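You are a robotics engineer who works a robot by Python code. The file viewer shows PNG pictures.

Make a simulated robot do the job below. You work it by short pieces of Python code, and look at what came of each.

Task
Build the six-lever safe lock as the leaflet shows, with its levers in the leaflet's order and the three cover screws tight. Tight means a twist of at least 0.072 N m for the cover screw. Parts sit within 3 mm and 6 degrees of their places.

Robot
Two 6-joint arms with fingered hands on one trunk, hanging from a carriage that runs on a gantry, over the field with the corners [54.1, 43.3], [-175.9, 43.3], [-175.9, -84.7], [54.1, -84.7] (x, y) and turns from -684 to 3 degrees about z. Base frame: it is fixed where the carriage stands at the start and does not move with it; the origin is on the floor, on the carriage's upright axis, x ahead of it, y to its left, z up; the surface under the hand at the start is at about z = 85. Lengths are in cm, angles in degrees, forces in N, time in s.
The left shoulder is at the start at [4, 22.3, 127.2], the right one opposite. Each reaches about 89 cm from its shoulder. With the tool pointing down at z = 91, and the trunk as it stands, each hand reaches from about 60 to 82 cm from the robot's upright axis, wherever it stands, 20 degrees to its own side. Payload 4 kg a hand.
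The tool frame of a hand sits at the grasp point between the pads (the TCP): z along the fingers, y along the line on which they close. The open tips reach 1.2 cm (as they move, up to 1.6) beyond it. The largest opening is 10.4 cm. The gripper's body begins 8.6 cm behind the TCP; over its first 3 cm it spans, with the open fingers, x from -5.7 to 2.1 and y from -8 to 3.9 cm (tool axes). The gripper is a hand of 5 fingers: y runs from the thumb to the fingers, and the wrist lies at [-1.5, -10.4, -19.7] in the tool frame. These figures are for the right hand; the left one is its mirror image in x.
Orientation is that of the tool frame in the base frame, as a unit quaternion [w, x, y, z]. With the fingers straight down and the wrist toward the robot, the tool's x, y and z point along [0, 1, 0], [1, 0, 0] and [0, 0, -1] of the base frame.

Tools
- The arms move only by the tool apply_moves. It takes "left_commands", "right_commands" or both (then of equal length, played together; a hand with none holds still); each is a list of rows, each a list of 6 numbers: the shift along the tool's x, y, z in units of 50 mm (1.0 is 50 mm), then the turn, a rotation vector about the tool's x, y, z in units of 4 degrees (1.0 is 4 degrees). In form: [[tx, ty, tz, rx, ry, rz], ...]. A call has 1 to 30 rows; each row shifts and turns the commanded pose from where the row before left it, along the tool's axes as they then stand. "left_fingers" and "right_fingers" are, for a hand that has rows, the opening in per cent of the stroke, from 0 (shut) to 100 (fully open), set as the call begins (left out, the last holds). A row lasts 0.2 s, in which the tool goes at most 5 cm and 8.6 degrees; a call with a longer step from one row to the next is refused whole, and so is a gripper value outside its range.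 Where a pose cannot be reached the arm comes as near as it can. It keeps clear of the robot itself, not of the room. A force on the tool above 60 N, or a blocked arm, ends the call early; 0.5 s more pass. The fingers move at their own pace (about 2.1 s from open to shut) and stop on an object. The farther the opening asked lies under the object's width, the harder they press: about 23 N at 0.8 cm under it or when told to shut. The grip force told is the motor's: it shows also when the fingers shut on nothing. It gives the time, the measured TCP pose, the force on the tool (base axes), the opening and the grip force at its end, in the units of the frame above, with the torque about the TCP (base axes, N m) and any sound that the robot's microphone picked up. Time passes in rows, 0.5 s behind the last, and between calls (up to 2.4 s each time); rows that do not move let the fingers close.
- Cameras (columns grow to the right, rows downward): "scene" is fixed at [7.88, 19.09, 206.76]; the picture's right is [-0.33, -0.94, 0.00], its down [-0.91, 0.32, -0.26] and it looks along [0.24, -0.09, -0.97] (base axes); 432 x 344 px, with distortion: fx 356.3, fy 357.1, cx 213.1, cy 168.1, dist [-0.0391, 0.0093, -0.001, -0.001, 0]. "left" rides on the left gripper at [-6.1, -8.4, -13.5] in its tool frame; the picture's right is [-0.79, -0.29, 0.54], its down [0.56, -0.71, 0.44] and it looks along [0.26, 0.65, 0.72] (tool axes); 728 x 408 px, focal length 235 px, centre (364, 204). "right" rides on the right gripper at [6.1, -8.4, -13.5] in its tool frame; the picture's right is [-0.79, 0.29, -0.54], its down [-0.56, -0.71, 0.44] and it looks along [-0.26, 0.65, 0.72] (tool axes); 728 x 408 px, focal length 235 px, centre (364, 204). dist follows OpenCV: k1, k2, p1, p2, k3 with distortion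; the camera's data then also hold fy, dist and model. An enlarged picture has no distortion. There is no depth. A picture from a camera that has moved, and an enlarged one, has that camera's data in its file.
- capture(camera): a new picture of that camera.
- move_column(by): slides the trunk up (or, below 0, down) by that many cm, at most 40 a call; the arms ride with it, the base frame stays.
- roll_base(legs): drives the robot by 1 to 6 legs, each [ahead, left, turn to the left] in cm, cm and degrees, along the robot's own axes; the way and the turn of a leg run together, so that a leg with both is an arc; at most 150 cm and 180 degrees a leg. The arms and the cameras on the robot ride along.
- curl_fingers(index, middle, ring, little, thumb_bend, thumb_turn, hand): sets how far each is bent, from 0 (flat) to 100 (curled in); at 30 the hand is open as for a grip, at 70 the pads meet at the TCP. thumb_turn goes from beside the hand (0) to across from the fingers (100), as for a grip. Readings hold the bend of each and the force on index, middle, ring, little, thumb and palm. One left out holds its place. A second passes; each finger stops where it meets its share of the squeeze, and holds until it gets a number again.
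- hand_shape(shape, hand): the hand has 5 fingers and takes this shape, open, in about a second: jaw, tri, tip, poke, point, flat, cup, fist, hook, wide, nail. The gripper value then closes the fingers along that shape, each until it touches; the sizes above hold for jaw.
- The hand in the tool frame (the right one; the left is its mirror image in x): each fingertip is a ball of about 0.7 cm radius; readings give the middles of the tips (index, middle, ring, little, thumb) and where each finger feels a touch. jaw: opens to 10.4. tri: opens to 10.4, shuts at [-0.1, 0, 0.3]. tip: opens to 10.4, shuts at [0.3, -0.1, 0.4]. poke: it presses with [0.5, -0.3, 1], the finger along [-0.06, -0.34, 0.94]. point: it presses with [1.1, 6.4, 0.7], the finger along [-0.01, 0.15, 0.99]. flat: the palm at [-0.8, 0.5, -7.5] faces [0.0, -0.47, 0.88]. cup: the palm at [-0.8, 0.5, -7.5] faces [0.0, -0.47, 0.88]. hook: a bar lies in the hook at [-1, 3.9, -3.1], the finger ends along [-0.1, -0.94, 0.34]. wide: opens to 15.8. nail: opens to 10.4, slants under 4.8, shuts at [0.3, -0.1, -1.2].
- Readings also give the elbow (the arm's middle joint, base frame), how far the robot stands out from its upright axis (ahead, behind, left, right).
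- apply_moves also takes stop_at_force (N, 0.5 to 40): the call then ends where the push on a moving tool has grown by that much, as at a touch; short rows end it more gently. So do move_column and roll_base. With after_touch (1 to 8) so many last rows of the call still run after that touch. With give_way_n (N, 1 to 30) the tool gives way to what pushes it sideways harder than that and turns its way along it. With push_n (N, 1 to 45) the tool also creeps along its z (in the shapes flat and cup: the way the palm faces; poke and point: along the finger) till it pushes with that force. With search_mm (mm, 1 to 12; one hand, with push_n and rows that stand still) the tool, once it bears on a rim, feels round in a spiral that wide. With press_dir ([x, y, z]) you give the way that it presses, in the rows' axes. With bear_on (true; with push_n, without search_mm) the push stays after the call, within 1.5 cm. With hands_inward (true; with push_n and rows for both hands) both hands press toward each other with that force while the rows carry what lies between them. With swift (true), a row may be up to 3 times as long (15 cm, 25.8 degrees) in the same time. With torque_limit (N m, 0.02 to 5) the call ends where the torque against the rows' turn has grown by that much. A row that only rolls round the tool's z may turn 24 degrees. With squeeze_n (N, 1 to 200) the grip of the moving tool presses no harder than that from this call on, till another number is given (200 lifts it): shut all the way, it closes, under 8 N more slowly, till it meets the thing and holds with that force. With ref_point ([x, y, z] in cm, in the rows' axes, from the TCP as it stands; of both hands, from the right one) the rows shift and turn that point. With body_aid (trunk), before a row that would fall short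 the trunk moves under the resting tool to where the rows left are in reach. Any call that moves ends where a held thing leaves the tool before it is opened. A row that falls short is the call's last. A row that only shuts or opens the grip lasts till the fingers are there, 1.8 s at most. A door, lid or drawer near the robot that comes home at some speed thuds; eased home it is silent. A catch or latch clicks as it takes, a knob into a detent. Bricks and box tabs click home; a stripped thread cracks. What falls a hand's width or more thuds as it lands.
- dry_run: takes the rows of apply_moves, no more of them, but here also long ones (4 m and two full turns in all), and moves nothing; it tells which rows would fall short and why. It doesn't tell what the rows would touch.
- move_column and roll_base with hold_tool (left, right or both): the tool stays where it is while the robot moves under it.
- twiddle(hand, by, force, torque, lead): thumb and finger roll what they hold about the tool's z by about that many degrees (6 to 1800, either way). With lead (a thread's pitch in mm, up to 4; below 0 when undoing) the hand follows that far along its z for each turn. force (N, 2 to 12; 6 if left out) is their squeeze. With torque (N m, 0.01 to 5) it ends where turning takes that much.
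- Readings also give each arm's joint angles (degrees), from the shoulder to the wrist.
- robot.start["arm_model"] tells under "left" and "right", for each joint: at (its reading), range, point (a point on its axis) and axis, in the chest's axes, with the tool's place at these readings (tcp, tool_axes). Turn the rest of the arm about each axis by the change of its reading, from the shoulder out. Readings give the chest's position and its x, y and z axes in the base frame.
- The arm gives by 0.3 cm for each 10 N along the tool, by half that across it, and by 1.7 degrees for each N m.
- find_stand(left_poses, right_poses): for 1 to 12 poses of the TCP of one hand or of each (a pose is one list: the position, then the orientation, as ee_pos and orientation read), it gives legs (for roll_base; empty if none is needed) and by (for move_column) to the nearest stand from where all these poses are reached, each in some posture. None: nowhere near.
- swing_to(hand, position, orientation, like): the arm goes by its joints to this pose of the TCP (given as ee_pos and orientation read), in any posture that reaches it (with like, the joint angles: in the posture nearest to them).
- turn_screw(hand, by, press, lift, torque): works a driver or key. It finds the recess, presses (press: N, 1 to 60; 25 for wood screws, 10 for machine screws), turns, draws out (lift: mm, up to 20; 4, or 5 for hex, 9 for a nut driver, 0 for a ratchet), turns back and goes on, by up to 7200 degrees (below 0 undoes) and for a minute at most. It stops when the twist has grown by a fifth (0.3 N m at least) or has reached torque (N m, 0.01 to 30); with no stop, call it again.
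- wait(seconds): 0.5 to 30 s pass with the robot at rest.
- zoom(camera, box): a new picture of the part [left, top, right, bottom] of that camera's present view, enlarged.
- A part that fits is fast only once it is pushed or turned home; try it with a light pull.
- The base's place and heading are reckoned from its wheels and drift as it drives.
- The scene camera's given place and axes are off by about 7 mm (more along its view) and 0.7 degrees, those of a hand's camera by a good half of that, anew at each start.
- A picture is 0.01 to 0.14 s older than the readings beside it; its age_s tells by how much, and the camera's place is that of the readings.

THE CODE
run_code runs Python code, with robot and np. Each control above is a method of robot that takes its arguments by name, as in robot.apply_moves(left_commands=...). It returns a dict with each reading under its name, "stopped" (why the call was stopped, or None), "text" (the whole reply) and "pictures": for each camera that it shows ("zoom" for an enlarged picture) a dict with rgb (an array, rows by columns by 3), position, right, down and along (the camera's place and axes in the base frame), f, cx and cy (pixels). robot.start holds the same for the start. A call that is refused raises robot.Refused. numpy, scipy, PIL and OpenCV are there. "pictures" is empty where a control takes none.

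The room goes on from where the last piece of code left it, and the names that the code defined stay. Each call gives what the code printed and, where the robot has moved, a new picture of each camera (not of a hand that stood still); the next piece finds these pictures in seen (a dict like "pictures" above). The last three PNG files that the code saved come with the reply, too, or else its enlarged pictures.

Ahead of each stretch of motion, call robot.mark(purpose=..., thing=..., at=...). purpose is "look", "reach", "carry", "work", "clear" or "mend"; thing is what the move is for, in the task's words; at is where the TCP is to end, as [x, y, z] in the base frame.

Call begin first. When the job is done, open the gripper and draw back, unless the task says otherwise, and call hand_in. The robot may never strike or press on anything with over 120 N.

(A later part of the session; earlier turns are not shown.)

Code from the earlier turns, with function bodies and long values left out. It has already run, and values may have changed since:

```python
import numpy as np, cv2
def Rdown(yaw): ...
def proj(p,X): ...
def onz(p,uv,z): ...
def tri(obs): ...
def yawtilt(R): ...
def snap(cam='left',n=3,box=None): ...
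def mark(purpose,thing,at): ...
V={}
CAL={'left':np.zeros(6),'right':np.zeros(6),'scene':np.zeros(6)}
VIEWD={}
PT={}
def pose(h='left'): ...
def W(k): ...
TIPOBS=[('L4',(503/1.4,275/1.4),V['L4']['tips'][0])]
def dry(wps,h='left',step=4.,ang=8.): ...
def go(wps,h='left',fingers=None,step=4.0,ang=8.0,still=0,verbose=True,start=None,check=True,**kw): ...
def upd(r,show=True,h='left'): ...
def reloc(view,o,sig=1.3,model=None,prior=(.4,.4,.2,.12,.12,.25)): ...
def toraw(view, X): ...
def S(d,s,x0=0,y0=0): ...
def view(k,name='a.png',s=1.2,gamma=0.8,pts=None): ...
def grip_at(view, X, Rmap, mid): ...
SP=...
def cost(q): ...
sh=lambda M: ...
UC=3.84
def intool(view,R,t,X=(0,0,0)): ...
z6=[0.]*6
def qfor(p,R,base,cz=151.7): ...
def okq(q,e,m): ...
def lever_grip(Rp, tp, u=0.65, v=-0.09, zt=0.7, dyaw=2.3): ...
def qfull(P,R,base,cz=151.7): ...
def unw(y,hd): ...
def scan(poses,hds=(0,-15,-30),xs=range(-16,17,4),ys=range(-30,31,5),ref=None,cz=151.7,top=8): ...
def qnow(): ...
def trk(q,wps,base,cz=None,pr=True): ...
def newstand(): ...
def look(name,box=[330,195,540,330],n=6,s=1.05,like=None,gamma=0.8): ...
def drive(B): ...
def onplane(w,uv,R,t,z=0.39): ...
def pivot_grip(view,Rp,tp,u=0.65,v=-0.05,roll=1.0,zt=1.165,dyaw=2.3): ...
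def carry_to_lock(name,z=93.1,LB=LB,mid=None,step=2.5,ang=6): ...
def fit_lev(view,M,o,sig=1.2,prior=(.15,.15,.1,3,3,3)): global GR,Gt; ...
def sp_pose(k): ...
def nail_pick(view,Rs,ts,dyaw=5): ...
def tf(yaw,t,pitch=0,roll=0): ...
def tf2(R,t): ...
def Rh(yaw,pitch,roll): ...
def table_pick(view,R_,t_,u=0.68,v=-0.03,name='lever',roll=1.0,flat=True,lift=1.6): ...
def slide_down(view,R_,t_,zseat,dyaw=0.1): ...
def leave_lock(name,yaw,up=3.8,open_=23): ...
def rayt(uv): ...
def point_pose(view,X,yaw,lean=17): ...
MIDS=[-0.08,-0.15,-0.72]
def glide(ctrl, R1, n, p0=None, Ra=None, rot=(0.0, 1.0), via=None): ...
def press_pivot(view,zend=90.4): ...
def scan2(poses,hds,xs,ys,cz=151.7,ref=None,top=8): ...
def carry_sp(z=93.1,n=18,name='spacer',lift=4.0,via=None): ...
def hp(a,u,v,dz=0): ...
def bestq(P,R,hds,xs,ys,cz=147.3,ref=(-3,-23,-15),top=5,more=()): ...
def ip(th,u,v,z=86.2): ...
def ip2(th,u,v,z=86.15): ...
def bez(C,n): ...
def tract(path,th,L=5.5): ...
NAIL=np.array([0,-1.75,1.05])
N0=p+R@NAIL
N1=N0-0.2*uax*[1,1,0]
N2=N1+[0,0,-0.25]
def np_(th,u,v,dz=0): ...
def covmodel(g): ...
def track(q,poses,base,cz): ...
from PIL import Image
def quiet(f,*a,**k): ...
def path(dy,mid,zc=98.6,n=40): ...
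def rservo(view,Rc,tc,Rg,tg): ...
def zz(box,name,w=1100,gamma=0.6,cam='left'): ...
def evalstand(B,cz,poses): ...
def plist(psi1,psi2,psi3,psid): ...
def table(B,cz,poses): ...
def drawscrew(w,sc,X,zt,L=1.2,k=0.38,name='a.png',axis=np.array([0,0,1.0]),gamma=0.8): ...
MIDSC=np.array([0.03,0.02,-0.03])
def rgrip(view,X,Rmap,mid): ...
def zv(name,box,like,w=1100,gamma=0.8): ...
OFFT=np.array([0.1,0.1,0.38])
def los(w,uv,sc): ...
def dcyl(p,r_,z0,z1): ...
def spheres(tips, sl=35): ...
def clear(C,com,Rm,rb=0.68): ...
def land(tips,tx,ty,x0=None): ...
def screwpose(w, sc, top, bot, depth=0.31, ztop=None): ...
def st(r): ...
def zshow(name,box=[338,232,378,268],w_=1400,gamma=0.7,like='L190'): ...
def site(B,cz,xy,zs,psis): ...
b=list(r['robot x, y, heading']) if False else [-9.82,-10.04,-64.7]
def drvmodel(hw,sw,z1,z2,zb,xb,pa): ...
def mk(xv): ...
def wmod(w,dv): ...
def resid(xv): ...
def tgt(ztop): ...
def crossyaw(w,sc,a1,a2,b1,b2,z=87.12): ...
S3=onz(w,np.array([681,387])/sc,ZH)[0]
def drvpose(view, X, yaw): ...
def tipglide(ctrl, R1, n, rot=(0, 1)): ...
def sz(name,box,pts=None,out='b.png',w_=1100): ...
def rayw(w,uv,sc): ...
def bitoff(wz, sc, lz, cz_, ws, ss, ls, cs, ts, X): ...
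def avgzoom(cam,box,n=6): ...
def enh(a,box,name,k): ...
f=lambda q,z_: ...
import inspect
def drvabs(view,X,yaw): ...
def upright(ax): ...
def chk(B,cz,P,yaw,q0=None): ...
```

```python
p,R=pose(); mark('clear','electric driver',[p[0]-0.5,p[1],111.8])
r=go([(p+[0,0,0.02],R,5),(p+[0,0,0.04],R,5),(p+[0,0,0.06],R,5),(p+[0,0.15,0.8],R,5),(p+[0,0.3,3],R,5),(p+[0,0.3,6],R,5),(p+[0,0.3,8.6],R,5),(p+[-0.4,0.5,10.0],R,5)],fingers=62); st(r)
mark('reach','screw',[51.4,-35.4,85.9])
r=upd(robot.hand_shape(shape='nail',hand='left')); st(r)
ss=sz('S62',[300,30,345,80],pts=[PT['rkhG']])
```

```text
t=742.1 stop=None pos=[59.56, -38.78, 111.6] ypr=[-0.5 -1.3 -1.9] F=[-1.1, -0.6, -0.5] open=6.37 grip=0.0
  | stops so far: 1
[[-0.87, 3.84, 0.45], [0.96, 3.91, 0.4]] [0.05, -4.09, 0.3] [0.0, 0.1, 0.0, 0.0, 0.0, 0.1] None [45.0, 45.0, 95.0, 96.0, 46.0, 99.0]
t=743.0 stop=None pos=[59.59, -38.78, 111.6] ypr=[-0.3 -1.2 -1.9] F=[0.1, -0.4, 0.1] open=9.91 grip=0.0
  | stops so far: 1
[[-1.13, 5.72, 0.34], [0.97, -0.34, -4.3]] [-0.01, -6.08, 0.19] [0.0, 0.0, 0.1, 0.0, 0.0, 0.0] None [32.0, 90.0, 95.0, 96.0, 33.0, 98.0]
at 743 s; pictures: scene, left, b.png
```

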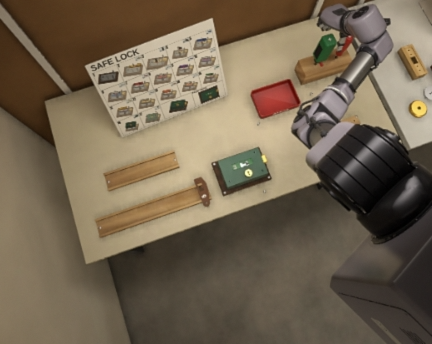

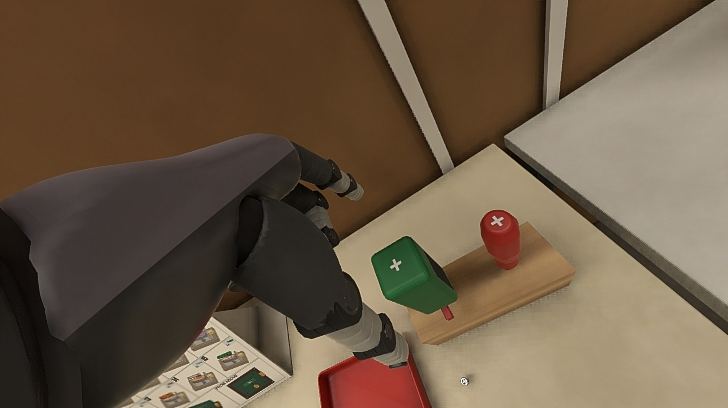

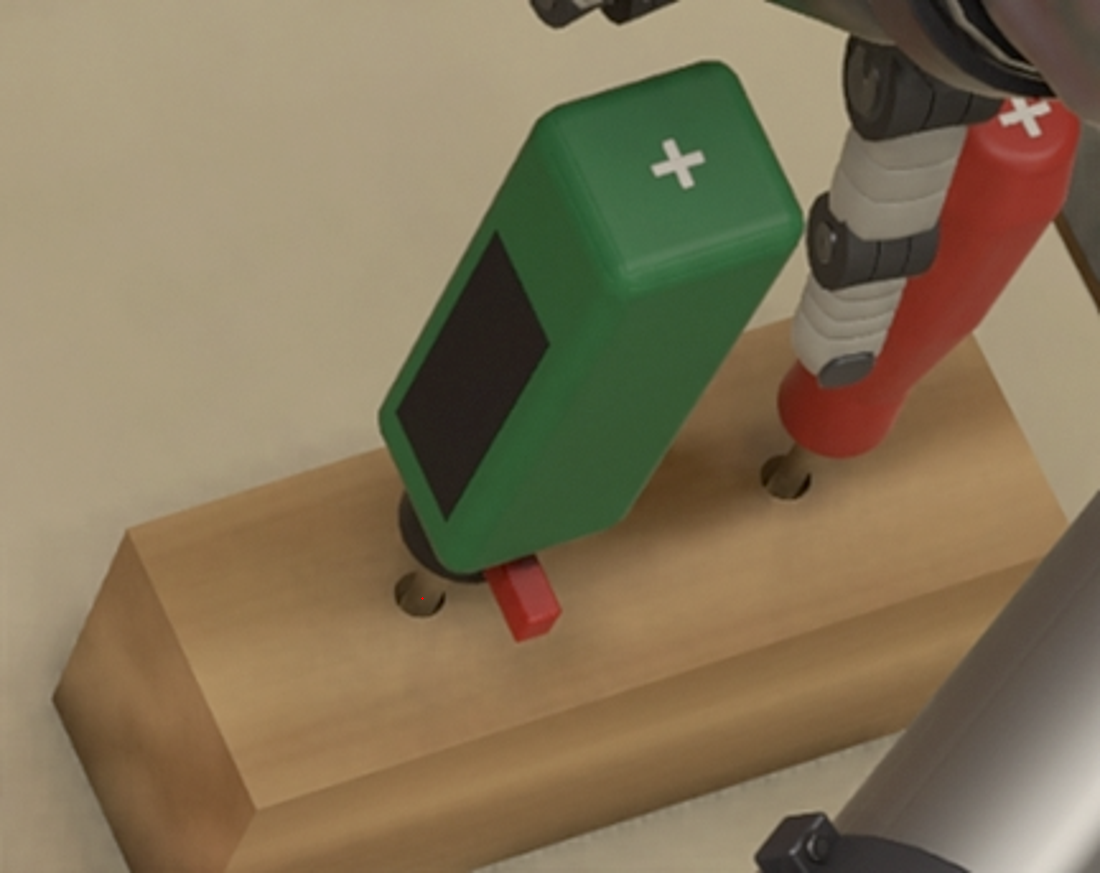

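```python
MS=np.array([-0.44,-0.22,-0.72])   # screw axis at the level of the nail ends, camera frame
Pg,Rg=grip_at('L201',np.array([S3[0]+0.03,S3[1]-0.05,85.47+1.05]),Rdown(45),MS); print(Pg,yawtilt(Rg))
Pa=Pg+[0,0,17.4]
p,R=pose()
wps=glide([p+[-5,2.5,0.5],Pa+[0,0,6],Pa],Rg,12)
q=trk(qnow(),wps,b)
trk(q,[(Pg,Rg)],b,148.5)
print(dry(wps)['text'][:300])
```

```text
[ 51.707 -35.385  85.814] [44.926 -0.112 -0.022]
q [ 27.   7.  48. -29. -86. 111.] margin 27 J2min 7 err 0.00 ymax -4 maxstep 5
q [ 35.   6.  20. -33. -70. 121.] margin 18 J2min 6 err 0.00 ymax -4 maxstep 13
every row is in reach
left fingertips at the last pose, as now bent (base frame): [[56.4, -32.2, 103.1], [50.6, -35.0, 107.7], [49.3, -34.1, 108.9], [48.0, -33.2, 109.6], [47.4, -39.7, 103.2]]
at 743 s; pictures: scene
```

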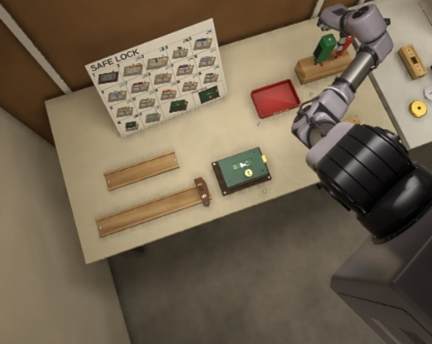

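```python
Pa=Pg+[0,0,18.5]
wps=glide([p+[-5,2.5,0.5],Pa+[0,0,5],Pa],Rg,11)
q=trk(qnow(),wps,b); trk(q,[(Pg,Rg)],b,146.9)
r=go(wps,fingers=24,ang=8.5); st(r)
r=upd(robot.move_column(by=-13)); print(r['chest position']); st(r)
look('L202',box=[300,150,600,340],n=6,s=1.0,like='L201')
```

```text
q [ 26.   7.  51. -29. -88. 110.] margin 26 J2min 7 err 0.00 ymax -4 maxstep 6
q [ 31.   6.  31. -31. -76. 117.] margin 29 J2min 6 err 0.00 ymax -4 maxstep 12
t=745.7 stop=None pos=[51.76, -35.52, 104.52] ypr=[45.1 -0.1 -0.3] F=[0.1, 0.5, -0.4] open=2.59 grip=0.0
  | stops so far: 1
[[-0.8, 1.88, -1.09], [1.01, -0.46, -4.71]] [0.06, -2.15, -1.32] [0.0, 0.0, 0.0, 0.0, 0.1, 0.0] None [71.0, 93.0, 95.0, 96.0, 50.0, 100.0]
t=747.9 stop=None pos=[51.8, -35.52, 91.53] ypr=[45.1 -0.3 -0.1] F=[0.7, 0.4, -0.3] open=2.59 grip=0.1
  | stops so far: 1
[-9.72, -10.17, 147.04]
[[-0.8, 1.88, -1.09], [1.01, -0.46, -4.71]] [0.06, -2.15, -1.32] [0.1, 0.1, 0.0, 0.1, 0.1, 0.0] None [71.0, 93.0, 95.0, 96.0, 50.0, 100.0]
at 748 s; pictures: scene, right, left, a.png
```

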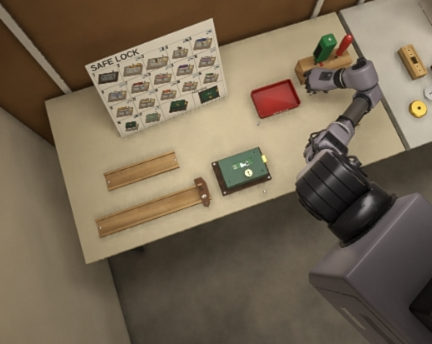

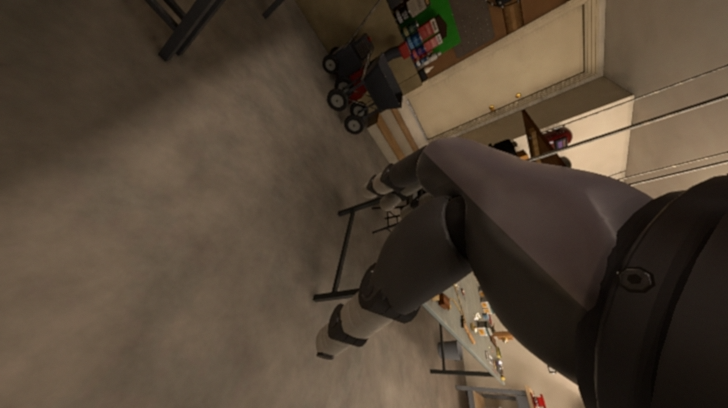

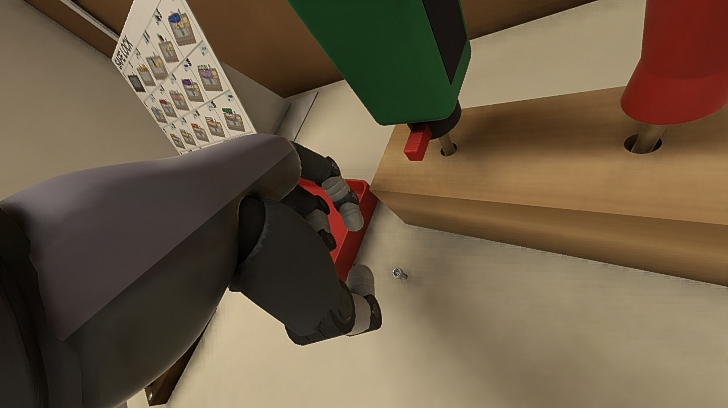

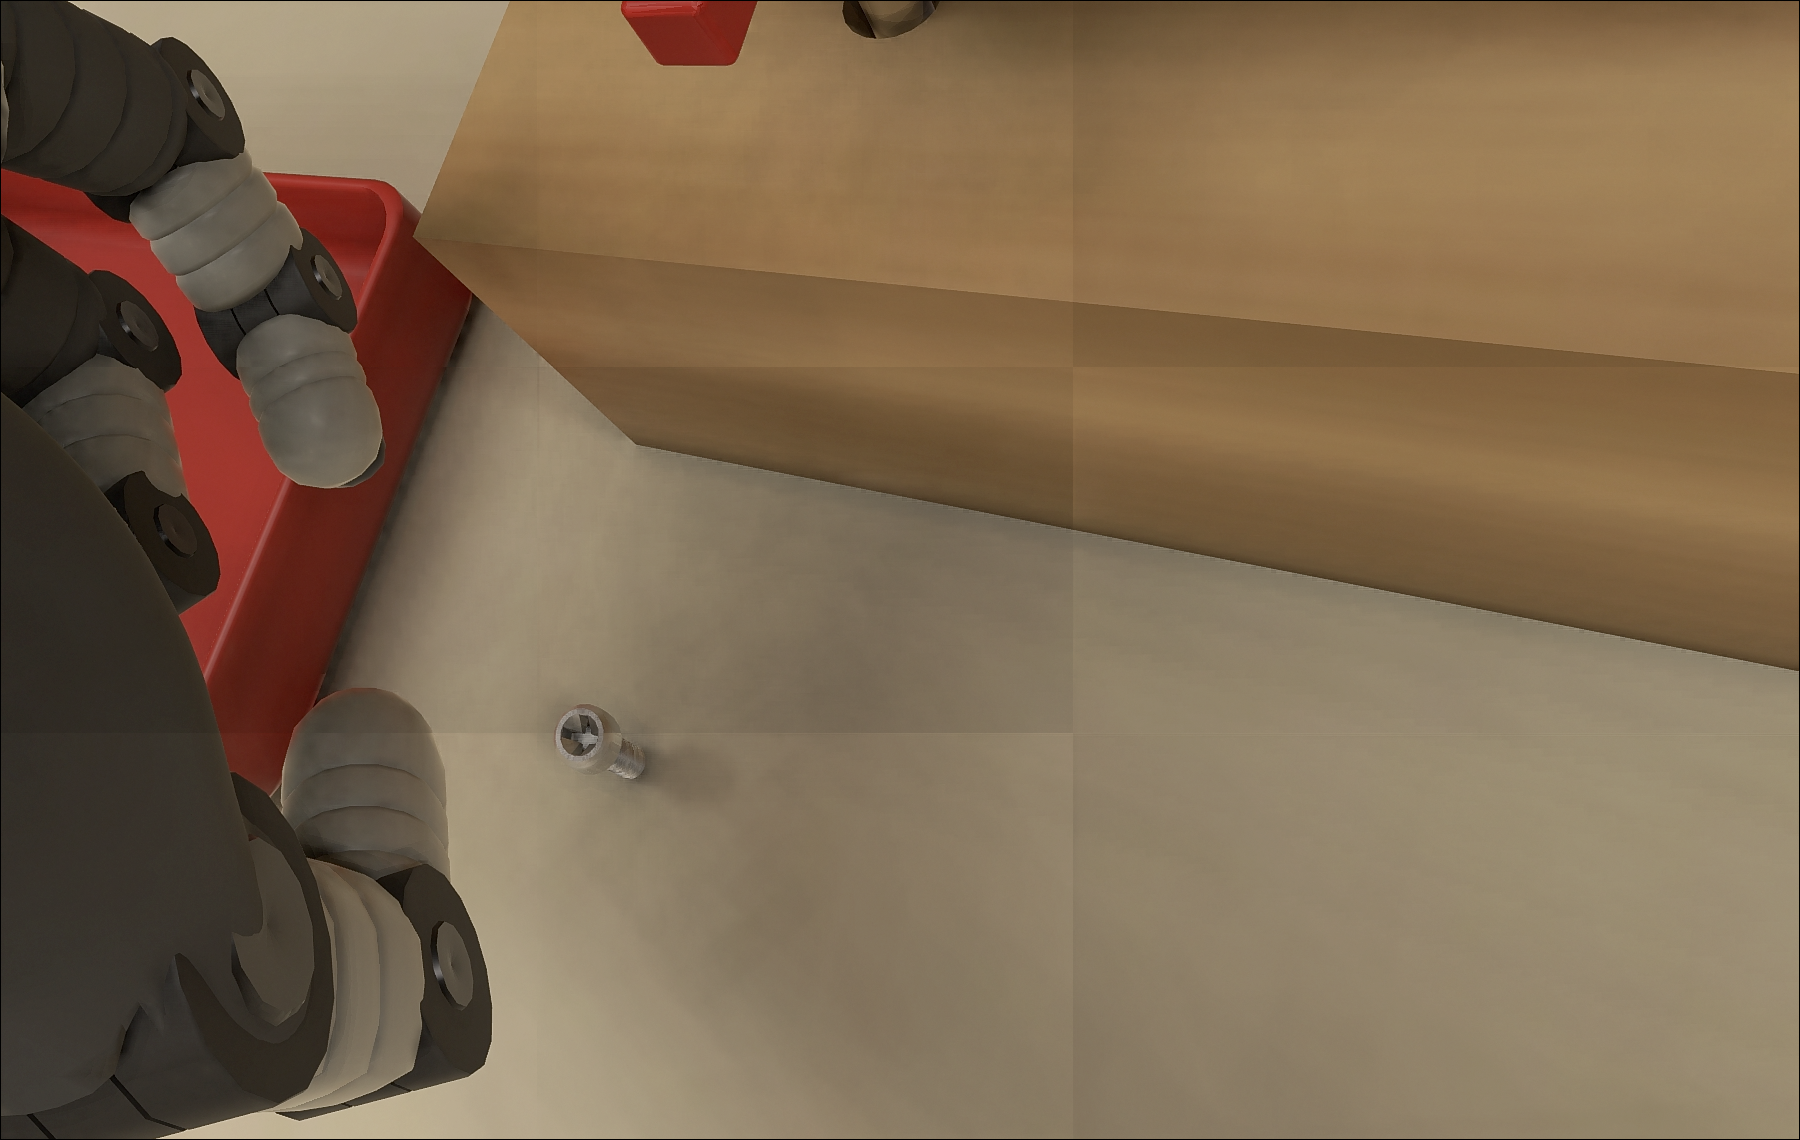

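```python
w=W('L202')
for k in ['rktNL','rkbNL','rkhG','rkhR','rktFL']: print(k,PT[k].round(2),proj(w,[PT[k]]).round(0))
print(proj(w,[[S3[0],S3[1],87.12],[S3[0],S3[1],85.47]]).round(0))
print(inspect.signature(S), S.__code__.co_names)
look('L203',box=[340,100,700,330],n=4,s=1.0,like='L201')
w=W('L203')
for k in ['rktNL','rkbNL','rkhG','rkhR','rktFL']: print(k,proj(w,[PT[k]]).round(0))
```

```text
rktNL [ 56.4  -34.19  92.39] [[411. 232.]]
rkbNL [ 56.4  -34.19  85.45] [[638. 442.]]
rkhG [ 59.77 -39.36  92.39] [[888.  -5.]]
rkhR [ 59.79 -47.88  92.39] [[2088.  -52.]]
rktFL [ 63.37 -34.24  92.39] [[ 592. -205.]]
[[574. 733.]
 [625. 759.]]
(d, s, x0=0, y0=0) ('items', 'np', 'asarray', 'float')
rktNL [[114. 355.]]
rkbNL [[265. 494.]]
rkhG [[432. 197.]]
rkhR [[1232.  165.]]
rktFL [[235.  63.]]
at 748 s; pictures: a.png
```

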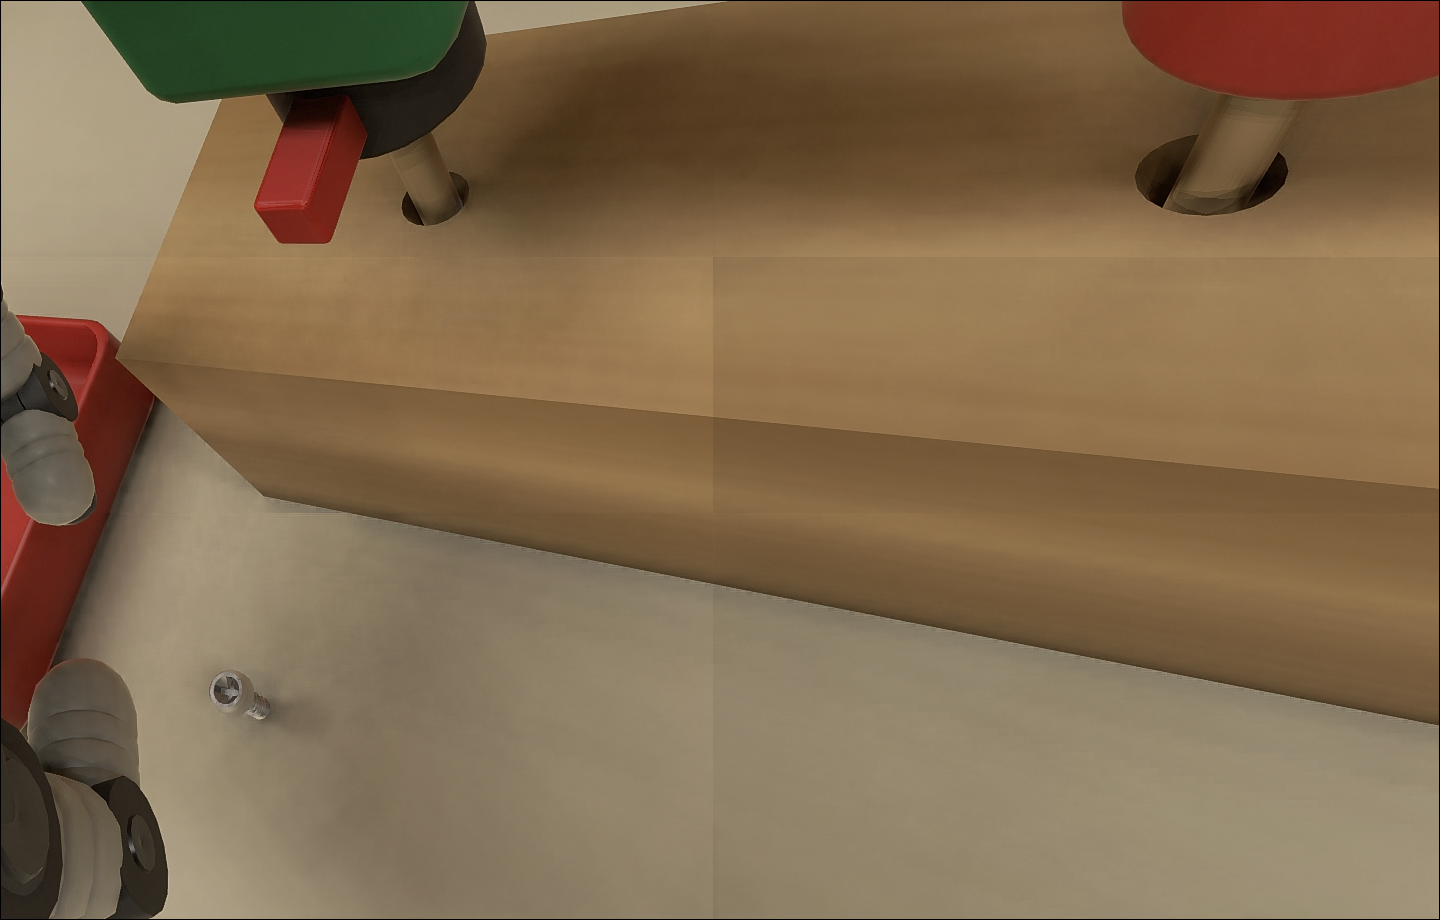

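```python
print(reloc('L203',{'rktNL':(115,357),'rkbNL':(264,496),'rkhG':(435,199),'rkhR':(1211,174)}))
VIEWD['L202']=VIEWD['L203'].copy()
sc=zshow('Z35',[384,260,416,286],like='L203',w_=1100); w=W('Z35')
print(proj(w,[[S3[0],S3[1],87.12],[S3[0],S3[1],85.47]])*sc)
```

```text
reloc L203 [-0.22   0.053  0.158 -0.146 -0.084  0.057] px [1.9 1.7 4.5 1. ]
None
[[452.093 276.307]
 [648.479 381.295]]
at 748 s; pictures: a.png
```

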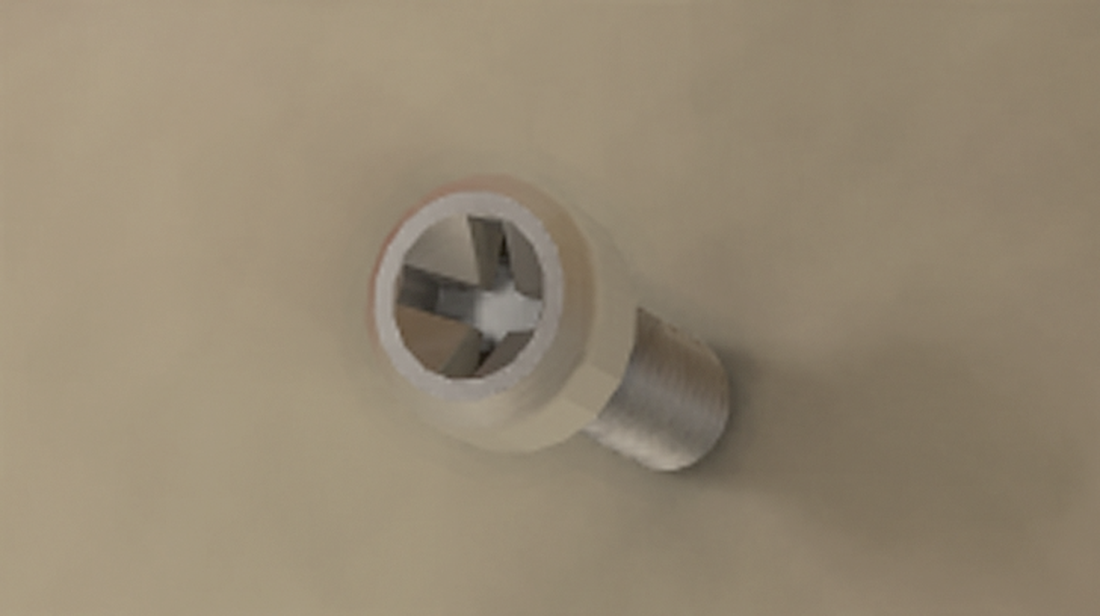

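```python
X3=onz(w,np.array([468,296])/sc,87.12); print(X3)
Pg,Rg=grip_at('L203',np.array([X3[0],X3[1],85.47+1.05]),Rdown(45),MS); print(Pg,yawtilt(Rg))
r=go([(Pg+[0,0,2.2],Rg,0.6),(Pg,Rg,0.45)],stop_at_force=3,still=1); st(r)
look('L204',box=[320,205,410,295],n=10,s=1.1,like='L203',gamma=0.7)
w=W('L204'); print(proj(w,[[X3[0],X3[1],87.12],[X3[0],X3[1],85.47]])*1.1)
```

```text
[[ 51.589 -35.774  87.12 ]]
Traceback (most recent call last):
  File "code468", line 2, in <module>
    Pg,Rg=grip_at('L203',np.array([X3[0],X3[1],85.47+1.05]),Rdown(45),MS); print(Pg,yawtilt(Rg))
                                         ~~^^^
IndexError: index 1 is out of bounds for axis 0 with size 1
at 748 s; pictures: none, as the robot has not moved
```

```python
X3=X3[0]
Pg,Rg=grip_at('L203',np.array([X3[0],X3[1],85.47+1.05]),Rdown(45),MS); print(Pg,yawtilt(Rg))
r=go([(Pg+[0,0,2.2],Rg,0.6),(Pg,Rg,0.45)],stop_at_force=3,still=1); st(r)
look('L204',box=[320,205,410,295],n=10,s=1.1,like='L203',gamma=0.7)
w=W('L204'); print(proj(w,[[X3[0],X3[1],87.12],[X3[0],X3[1],85.47]])*1.1)
```

```text
[ 51.645 -35.345  85.643] [44.943 -0.044  0.162]
t=750.8 stop=None pos=[51.56, -35.32, 85.84] ypr=[45.1  0.   0.4] F=[-0.2, -0.3, 0.0] open=2.59 grip=0.1
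  | stops so far: 1
[[-0.8, 1.88, -1.09], [1.01, -0.46, -4.71]] [0.06, -2.15, -1.32] [0.1, 0.0, 0.0, 0.1, 0.0, 0.1] None [71.0, 93.0, 95.0, 96.0, 50.0, 100.0]
[[439.46  486.916]
 [583.089 563.136]]
at 751 s; pictures: scene, left, a.png
```

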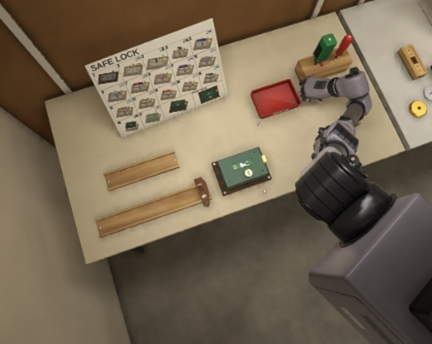

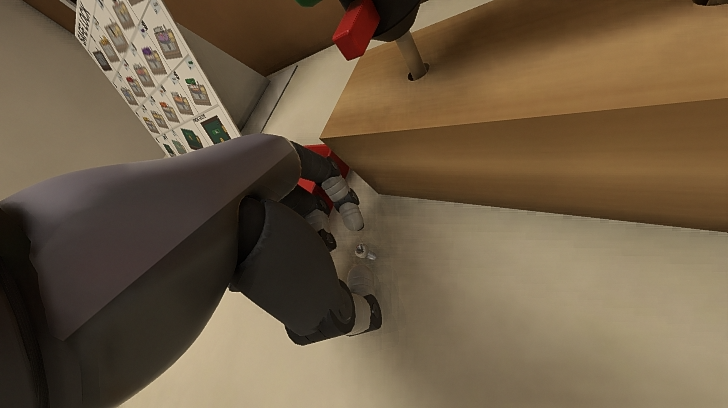

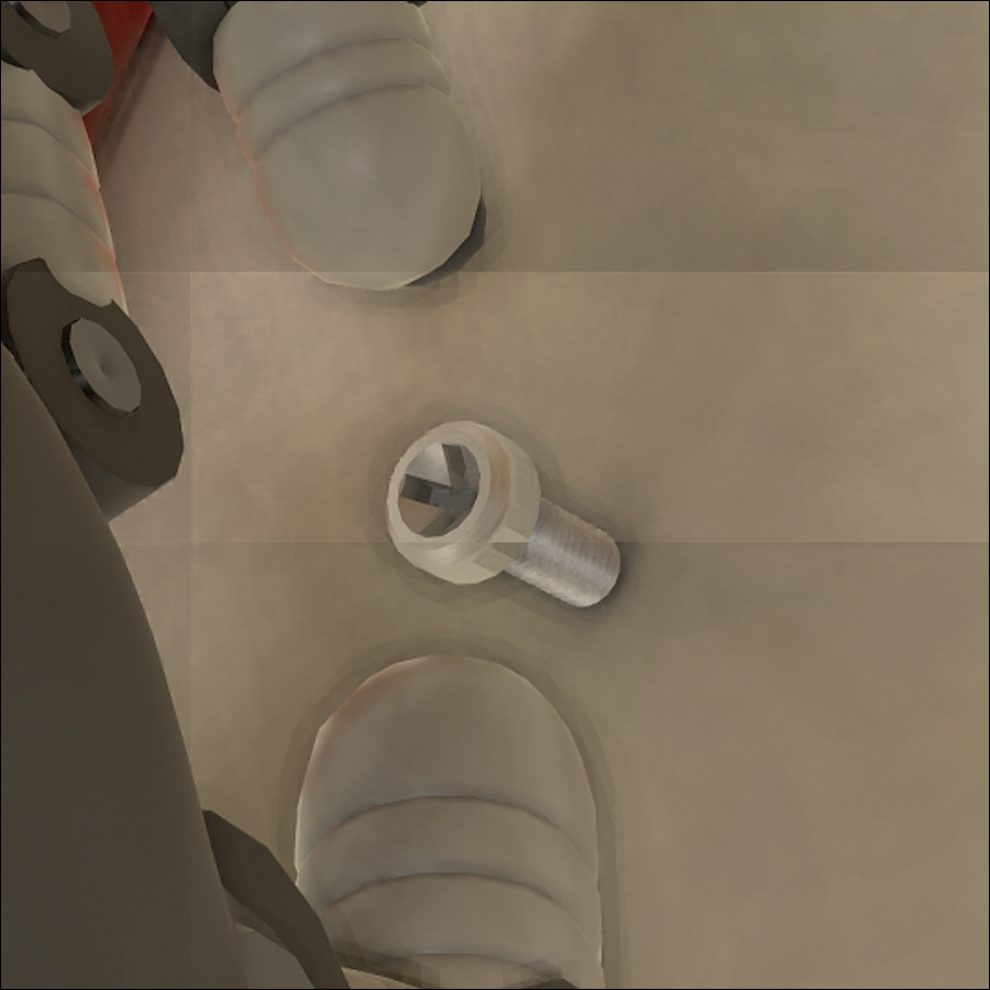

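```python
w=W('L204'); print(pose()[0])
Xa=onz(w,np.array([438,489])/1.1,87.12)[0]; print(Xa, tri([(W('Z35'),np.array([468,296])/sc),(w,np.array([438,489])/1.1)]))
print(intool('L204',np.eye(3),Xa))
print(w.keys())
tp,tR=w['tp'],w['tR']
for t in (np.array([-0.8,1.88,-1.09]),np.array([0.06,-2.15,-1.32])):
    print(proj(w,[tp+tR@(t-OFFT)])*1.1)
print(proj(w,[tp+tR@np.array([-0.85,1.15,-0.72])])*1.1)
```

```text
[ 51.563 -35.39   85.801]
[ 51.575 -35.769  87.12 ] (array([ 51.581, -35.778,  87.129]), [0.007380213786745398, 0.007380213786735885])
(array([-0.463, -0.144, -1.164]), array([[-0.709,  0.705,  0.005],
       [ 0.705,  0.709, -0.001],
       [-0.004,  0.003, -1.   ]]))
dict_keys(['position', 'right', 'down', 'along', 'f', 'cx', 'cy', 'rgb', 'cam', 'base', 'clock', 'tp', 'tR', 'tips', 'stand'])
[[381.917 183.53 ]]
[[428.191 830.947]]
[[468.863 308.53 ]]
at 751 s; pictures: none, as the robot has not moved
```

```python
def ontool(view,uv,z):
    w=W(view); o,d=rayw(w,np.array(uv,float),1.0); o=w['tR'].T@(o-w['tp']); d=w['tR'].T@d
    return o+d*(z-o[2])/d[2]
print(ontool('L204',np.array([372,182])/1.1,-1.5), ontool('L204',np.array([448,805])/1.1,-1.68))
# earlier pictures with the pinch shut
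print('L93',ontool('L93',(233,358),-1.6),ontool('L93',(233,497),-1.66),V['L93']['tips'][0],V['L93']['tips'][4])
print('L55',ontool('L55',(181,300),-1.6),ontool('L55',(178,430),-1.66),V['L55']['tips'][0],V['L55']['tips'][4])
print('L122',ontool('L122',(151,203),-1.6),ontool('L122',(172,475),-1.66),V['L122']['tips'][0],V['L122']['tips'][4])
T_=np.array([[V[k]['tips'][0],V[k]['tips'][4]] for k in V if k.startswith('L') and V[k].get('tips') is not None and -1.5<V[k]['tips'][4][2]<-1.1 and V[k]['tips'][0][1]<1.5])
print(T_.mean(0),T_.std(0))
for t in T_: print(t.ravel(), round((t[0,1]+t[1,1])/2,2))
```

```text
[-0.852  1.811 -1.5  ] [-0.187 -2.171 -1.68 ]
L93 [-0.739  0.541 -1.6  ] [-0.179 -1.242 -1.66 ] [-0.66  0.48 -1.23] [-0.04 -1.   -1.25]
L55 [-0.749  0.667 -1.6  ] [-0.181 -1.004 -1.66 ] [-0.71  0.68 -1.23] [-0.09 -0.89 -1.37]
L122 [-0.818  1.14  -1.6  ] [-0.121 -1.872 -1.66 ] [-0.72  1.28 -1.23] [ 0.04 -1.74 -1.38]
[[-0.707  1.137 -1.199]
 [-0.031 -1.632 -1.298]] [[0.041 0.239 0.045]
 [0.058 0.365 0.058]]
[-0.69  1.26 -1.23  0.01 -1.84 -1.35] -0.29
[-0.75  1.33 -1.19 -0.02 -1.89 -1.4 ] -0.28
[-0.72  1.19 -1.17 -0.02 -1.89 -1.4 ] -0.35
[-0.76  1.39 -1.12  0.05 -1.77 -1.21] -0.19
[-0.76  1.39 -1.12  0.05 -1.77 -1.21] -0.19
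[-0.76  1.39 -1.12  0.05 -1.77 -1.21] -0.19
[-0.71  0.68 -1.23 -0.07 -1.01 -1.28] -0.16
[-0.71  0.68 -1.23 -0.09 -0.89 -1.37] -0.1
[-0.69  1.19 -1.26  0.05 -1.96 -1.26] -0.38
[-0.72  1.24 -1.13 -0.1  -1.78 -1.18] -0.27
[-0.7   1.2  -1.19  0.04 -1.72 -1.27] -0.26
[-0.69  1.22 -1.21  0.04 -1.72 -1.27] -0.25
[-0.73  0.84 -1.13 -0.13 -0.88 -1.36] -0.02
[-0.73  0.84 -1.13 -0.13 -0.88 -1.36] -0.02
[-0.73  1.19 -1.22 -0.03 -1.92 -1.28] -0.36
[-0.66  0.48 -1.23 -0.04 -1.   -1.25] -0.26
[-0.73  1.38 -1.16 -0.11 -1.79 -1.32] -0.21
[-0.72  1.33 -1.19 -0.01 -1.8  -1.28] -0.24
[-0.72  1.33 -1.19 -0.01 -1.8  -1.28] -0.24
[-0.7   1.16 -1.19 -0.03 -1.87 -1.27] -0.36
[-0.75  0.77 -1.2  -0.05 -0.9  -1.33] -0.06
[-0.72  1.28 -1.23  0.04 -1.74 -1.38] -0.23
[-0.72  1.28 -1.23  0.04 -1.74 -1.38] -0.23
[-0.72  1.28 -1.23 -0.08 -1.8  -1.31] -0.26
[-0.72  1.28 -1.23 -0.08 -1.8  -1.31] -0.26
[-0.62  1.09 -1.25 -0.07 -1.85 -1.28] -0.38
[-0.62  1.09 -1.25 -0.07 -1.85 -1.28] -0.38
[-0.62  1.09 -1.25 -0.07 -1.85 -1.28] -0.38
[-0.62  1.09 -1.25 -0.07 -1.85 -1.28] -0.38
at 751 s; pictures: none, as the robot has not moved
```

```python
MH=np.array([-0.47,-0.23,-1.84])  # head top in the tool
Pg,Rg=rgrip('L204',Xa,Rdown(45),MH); print(Pg,pose()[0])
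r=go([(Pg,Rg,0.25)],still=1); st(r)
look('L205',box=[335,220,395,280],n=12,s=1.3,like='L203',gamma=0.7)
w=W('L205'); print(proj(w,[Xa,Xa-[0,0,1.65]])*1.3, intool('L205',np.eye(3),Xa)[0])
```

```text
[ 51.624 -35.326  85.122] [ 51.563 -35.39   85.801]
t=751.6 stop=None pos=[51.64, -35.4, 85.15] ypr=[45.1  0.   0.4] F=[0.3, -0.4, -0.7] open=2.59 grip=0.1
  | stops so far: 1
[[-0.8, 1.88, -1.09], [1.01, -0.46, -4.71]] [0.06, -2.15, -1.32] [0.1, 0.0, 0.0, 0.1, 0.0, 0.0] None [71.0, 93.0, 95.0, 96.0, 50.0, 100.0]
[[278.064 444.204]
 [498.091 557.981]] [-0.399 -0.312 -1.945]
at 752 s; pictures: scene, left, a.png
```

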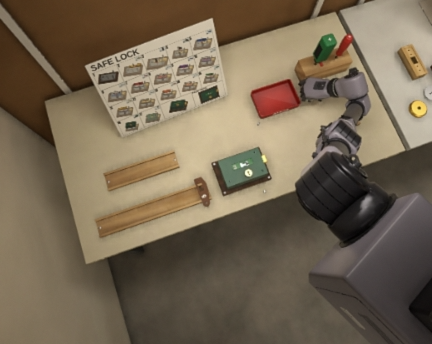

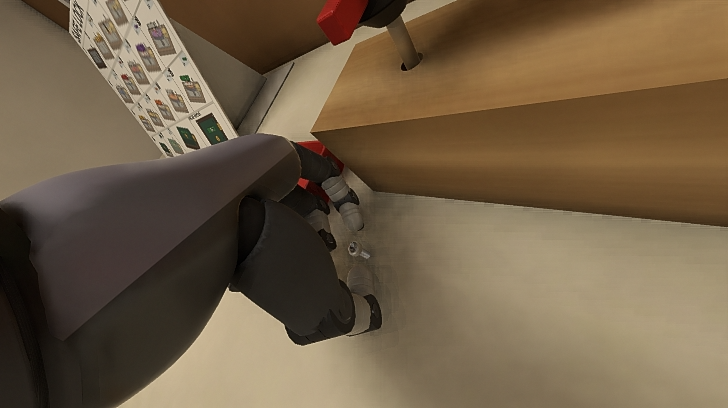

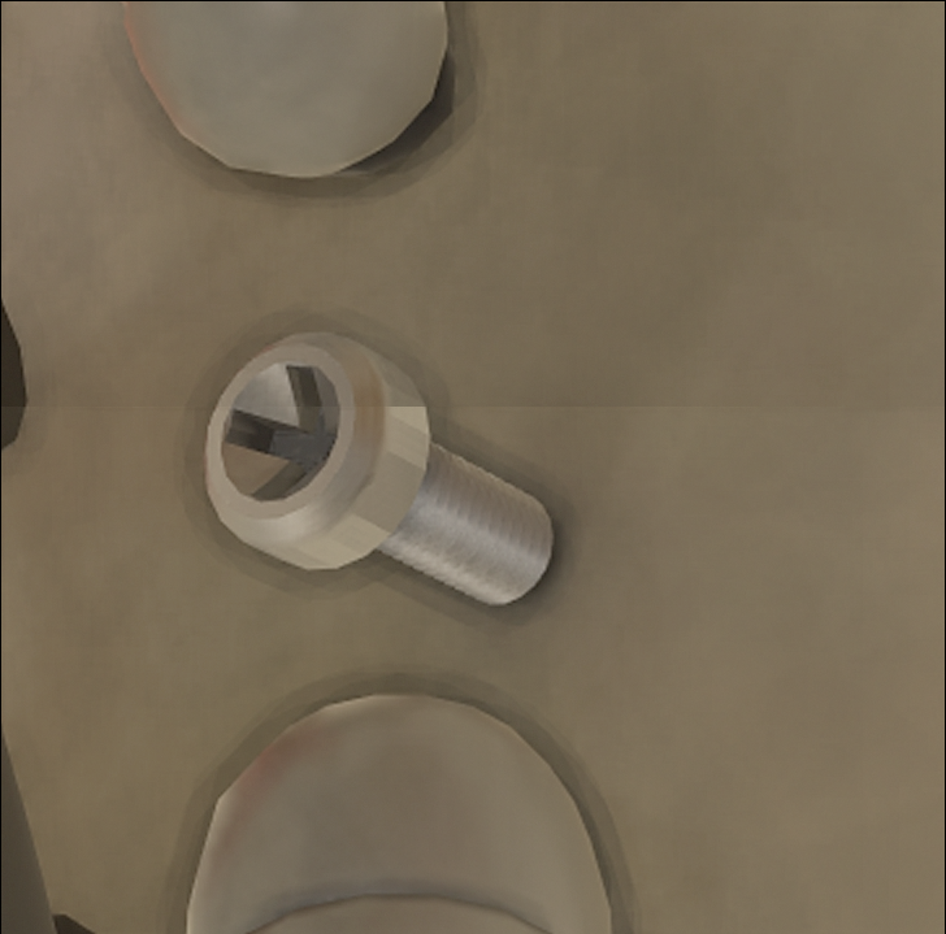

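```python
for z_ in (-1.8,-1.87,-1.94): print(ontool('L205',np.array([281,432])/1.3,z_))
```

```text
[-0.353 -0.172 -1.8  ]
[-0.389 -0.22  -1.87 ]
[-0.425 -0.267 -1.94 ]
at 752 s; pictures: none, as the robot has not moved
```

```python
r=upd(robot.apply_moves(left_commands=[z6]*7,left_fingers=0,squeeze_n=3)); st(r)
look('L206',box=[335,220,395,280],n=12,s=1.3,like='L203',gamma=0.7)
```

```text
t=754.1 stop=None pos=[51.65, -35.36, 85.15] ypr=[45.1  0.   0.4] F=[-0.03, -0.14, -0.04] open=0.0 grip=3.2
  | stops so far: 1
[[-0.59, 0.22, -1.32], [1.08, -0.3, -5.26]] [-0.05, -0.84, -1.31] [0.1, 0.0, 0.1, 0.1, 0.0, 0.1] None [77.0, 97.0, 99.0, 100.0, 53.0, 100.0]
at 754 s; pictures: scene, left, a.png
```

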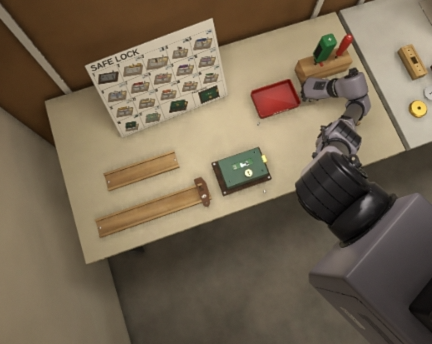

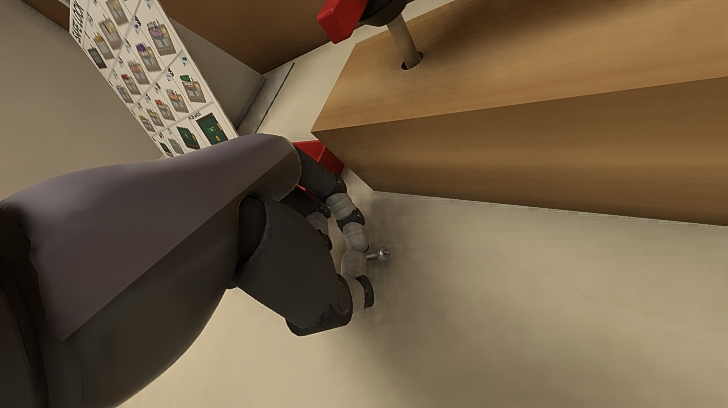

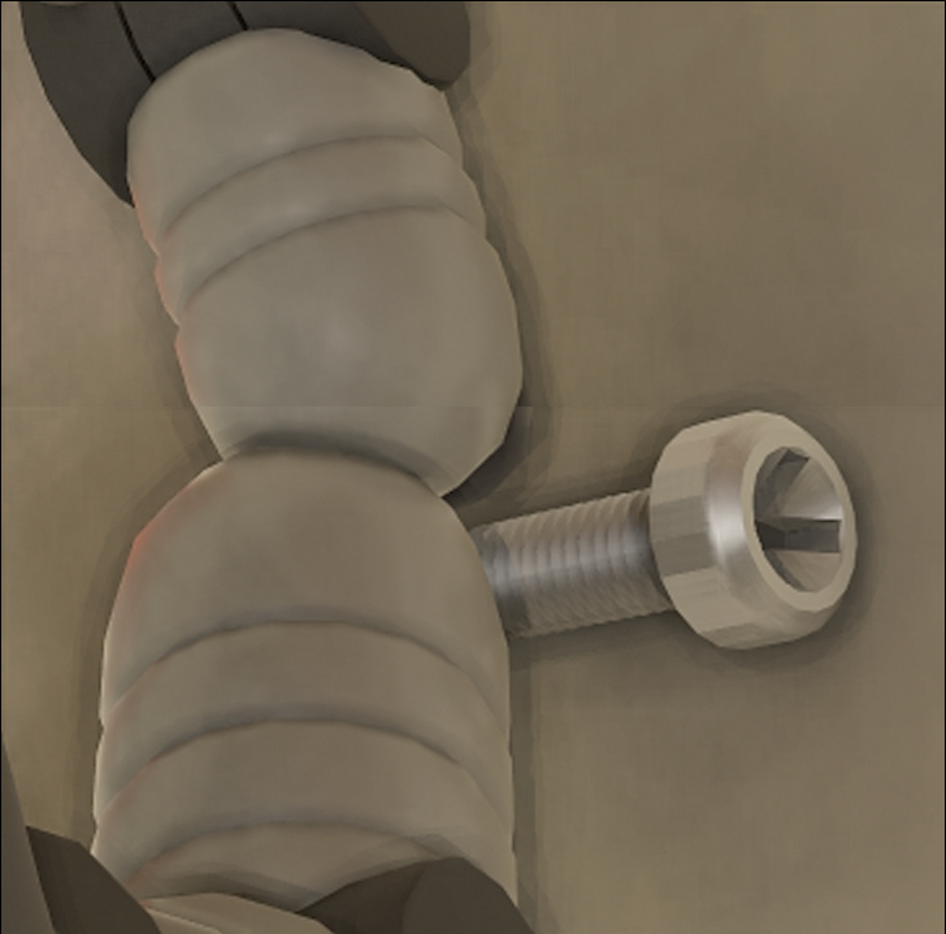

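```python
ss=sz('S63',[298,80,322,102],pts=[np.array([51.58,-35.77,85.47])])
sc=zshow('Z36',[335,215,405,285],like='L203',w_=1000)
```

```text
at 754 s; pictures: b.png, a.png
```

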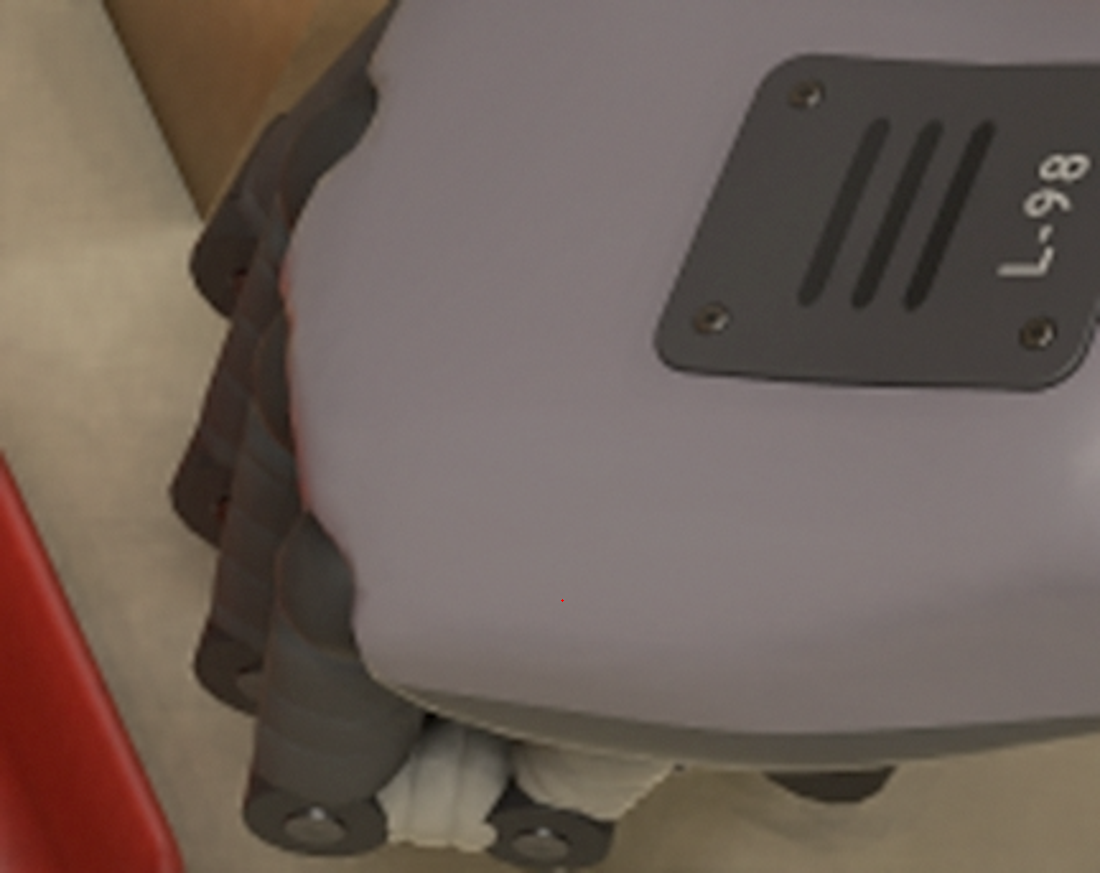

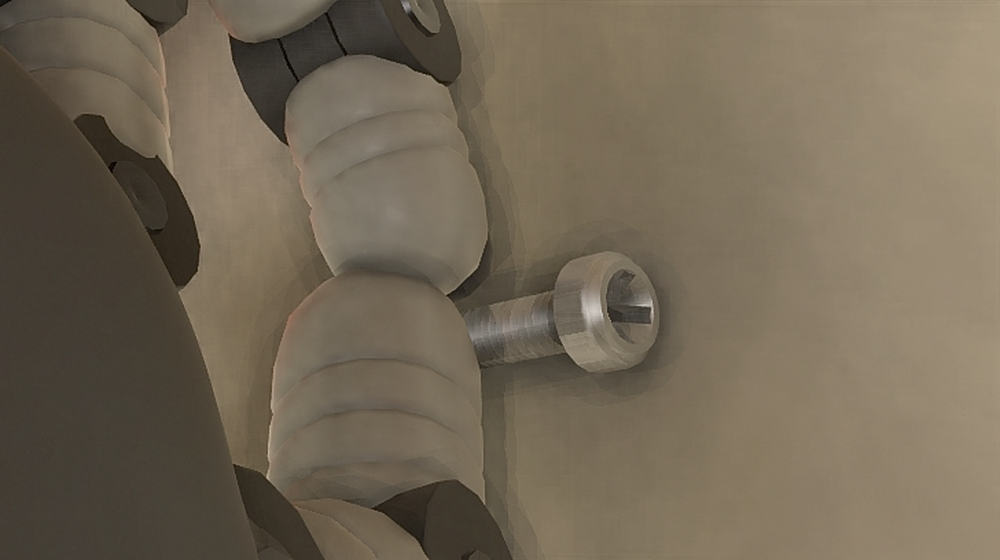

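```python
print(type(SP), {k:np.round(v,2) for k,v in SP.items()} if isinstance(SP,dict) else np.round(SP,2)); print('UC',UC)
for z_ in (-0.6,-0.8,-1.0):
    print(z_, ontool('L122',(215,243),z_), ontool('L122',(240,428),z_), ontool('L122',(527,110),z_), ontool('L122',(598,292),z_))
for k in ('L40','L48','L121','L120','L72','L91','L101','L140','L141'):
    w=W(k); print(k,'has own reloc' if k in VIEWD else '-', w['tp'].round(2), V[k]['tp'].round(2), yawtilt(w['tR']).round(1), 'table in tool z %.2f'%((w['tR'].T@(np.array([w['tp'][0],w['tp'][1],85.47])-w['tp']))[2]))
print(len(TIPOBS)); print(TIPOBS[:3] if isinstance(TIPOBS,list) else TIPOBS); print(CAL)
```

```text
<class 'dict'> {'S1': array([[55.2 , 27.72],
       [49.16, 25.52]]), 'S2': array([[39.56, 46.88],
       [37.52, 53.32]]), 'S3': array([[32.4 , 40.08],
       [36.6 , 44.96]]), 'S4': array([[54.32, 41.72],
       [51.2 , 35.72]]), 'S5': array([[50.92, 49.88],
       [56.88, 46.56]])}
UC 3.84
-0.6 [-0.963  0.913 -0.6  ] [-0.503 -1.258 -0.6  ] [-4.809  0.162 -0.6  ] [-4.514 -1.988 -0.6  ]
-0.8 [-1.046  0.774 -0.8  ] [-0.594 -1.364 -0.8  ] [-4.832  0.034 -0.8  ] [-4.541 -2.082 -0.8  ]
-1.0 [-1.129  0.634 -1.   ] [-0.684 -1.47  -1.   ] [-4.855 -0.094 -1.   ] [-4.569 -2.176 -1.   ]
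L40 - [53.63 40.93 84.57] [53.63 40.93 84.57] [-25.1   0.1  -0.1] table in tool z -0.90
L48 - [53.46 38.45 84.42] [53.46 38.45 84.42] [-21.8  -0.1   0.1] table in tool z -1.05
L121 - [51.44 26.51 84.89] [51.44 26.51 84.89] [-65.    1.5  -7. ] table in tool z -0.58
L120 - [51.44 26.44 87.36] [51.44 26.44 87.36] [-65.1   0.7  -6.6] table in tool z 1.88
L72 - [54.12 48.03 86.26] [54.12 48.03 86.26] [65.8  0.2  0. ] table in tool z 0.79
L91 - [38.17 50.35 86.27] [38.17 50.35 86.27] [-157.5   -0.6    0.2] table in tool z 0.80
L101 - [44.74 13.74 86.34] [44.74 13.74 86.34] [2.5 0.2 0. ] table in tool z 0.87
L140 - [37.55 42.06 85.05] [37.55 42.06 85.05] [112.    0.1  -0. ] table in tool z -0.42
L141 - [35.03 41.69 85.13] [35.03 41.69 85.13] [111.8  -2.8   7.4] table in tool z -0.34
1
[('L4', (359.28571428571433, 196.42857142857144), array([-0.84,  3.07,  0.36]))]
{'left': array([-0.149,  0.397,  0.111,  0.032, -0.129, -0.225]), 'right': array([0., 0., 0., 0., 0., 0.]), 'scene': array([-0.153,  0.417,  0.556, -0.208,  0.37 , -0.235])}
at 754 s; pictures: none, as the robot has not moved
```

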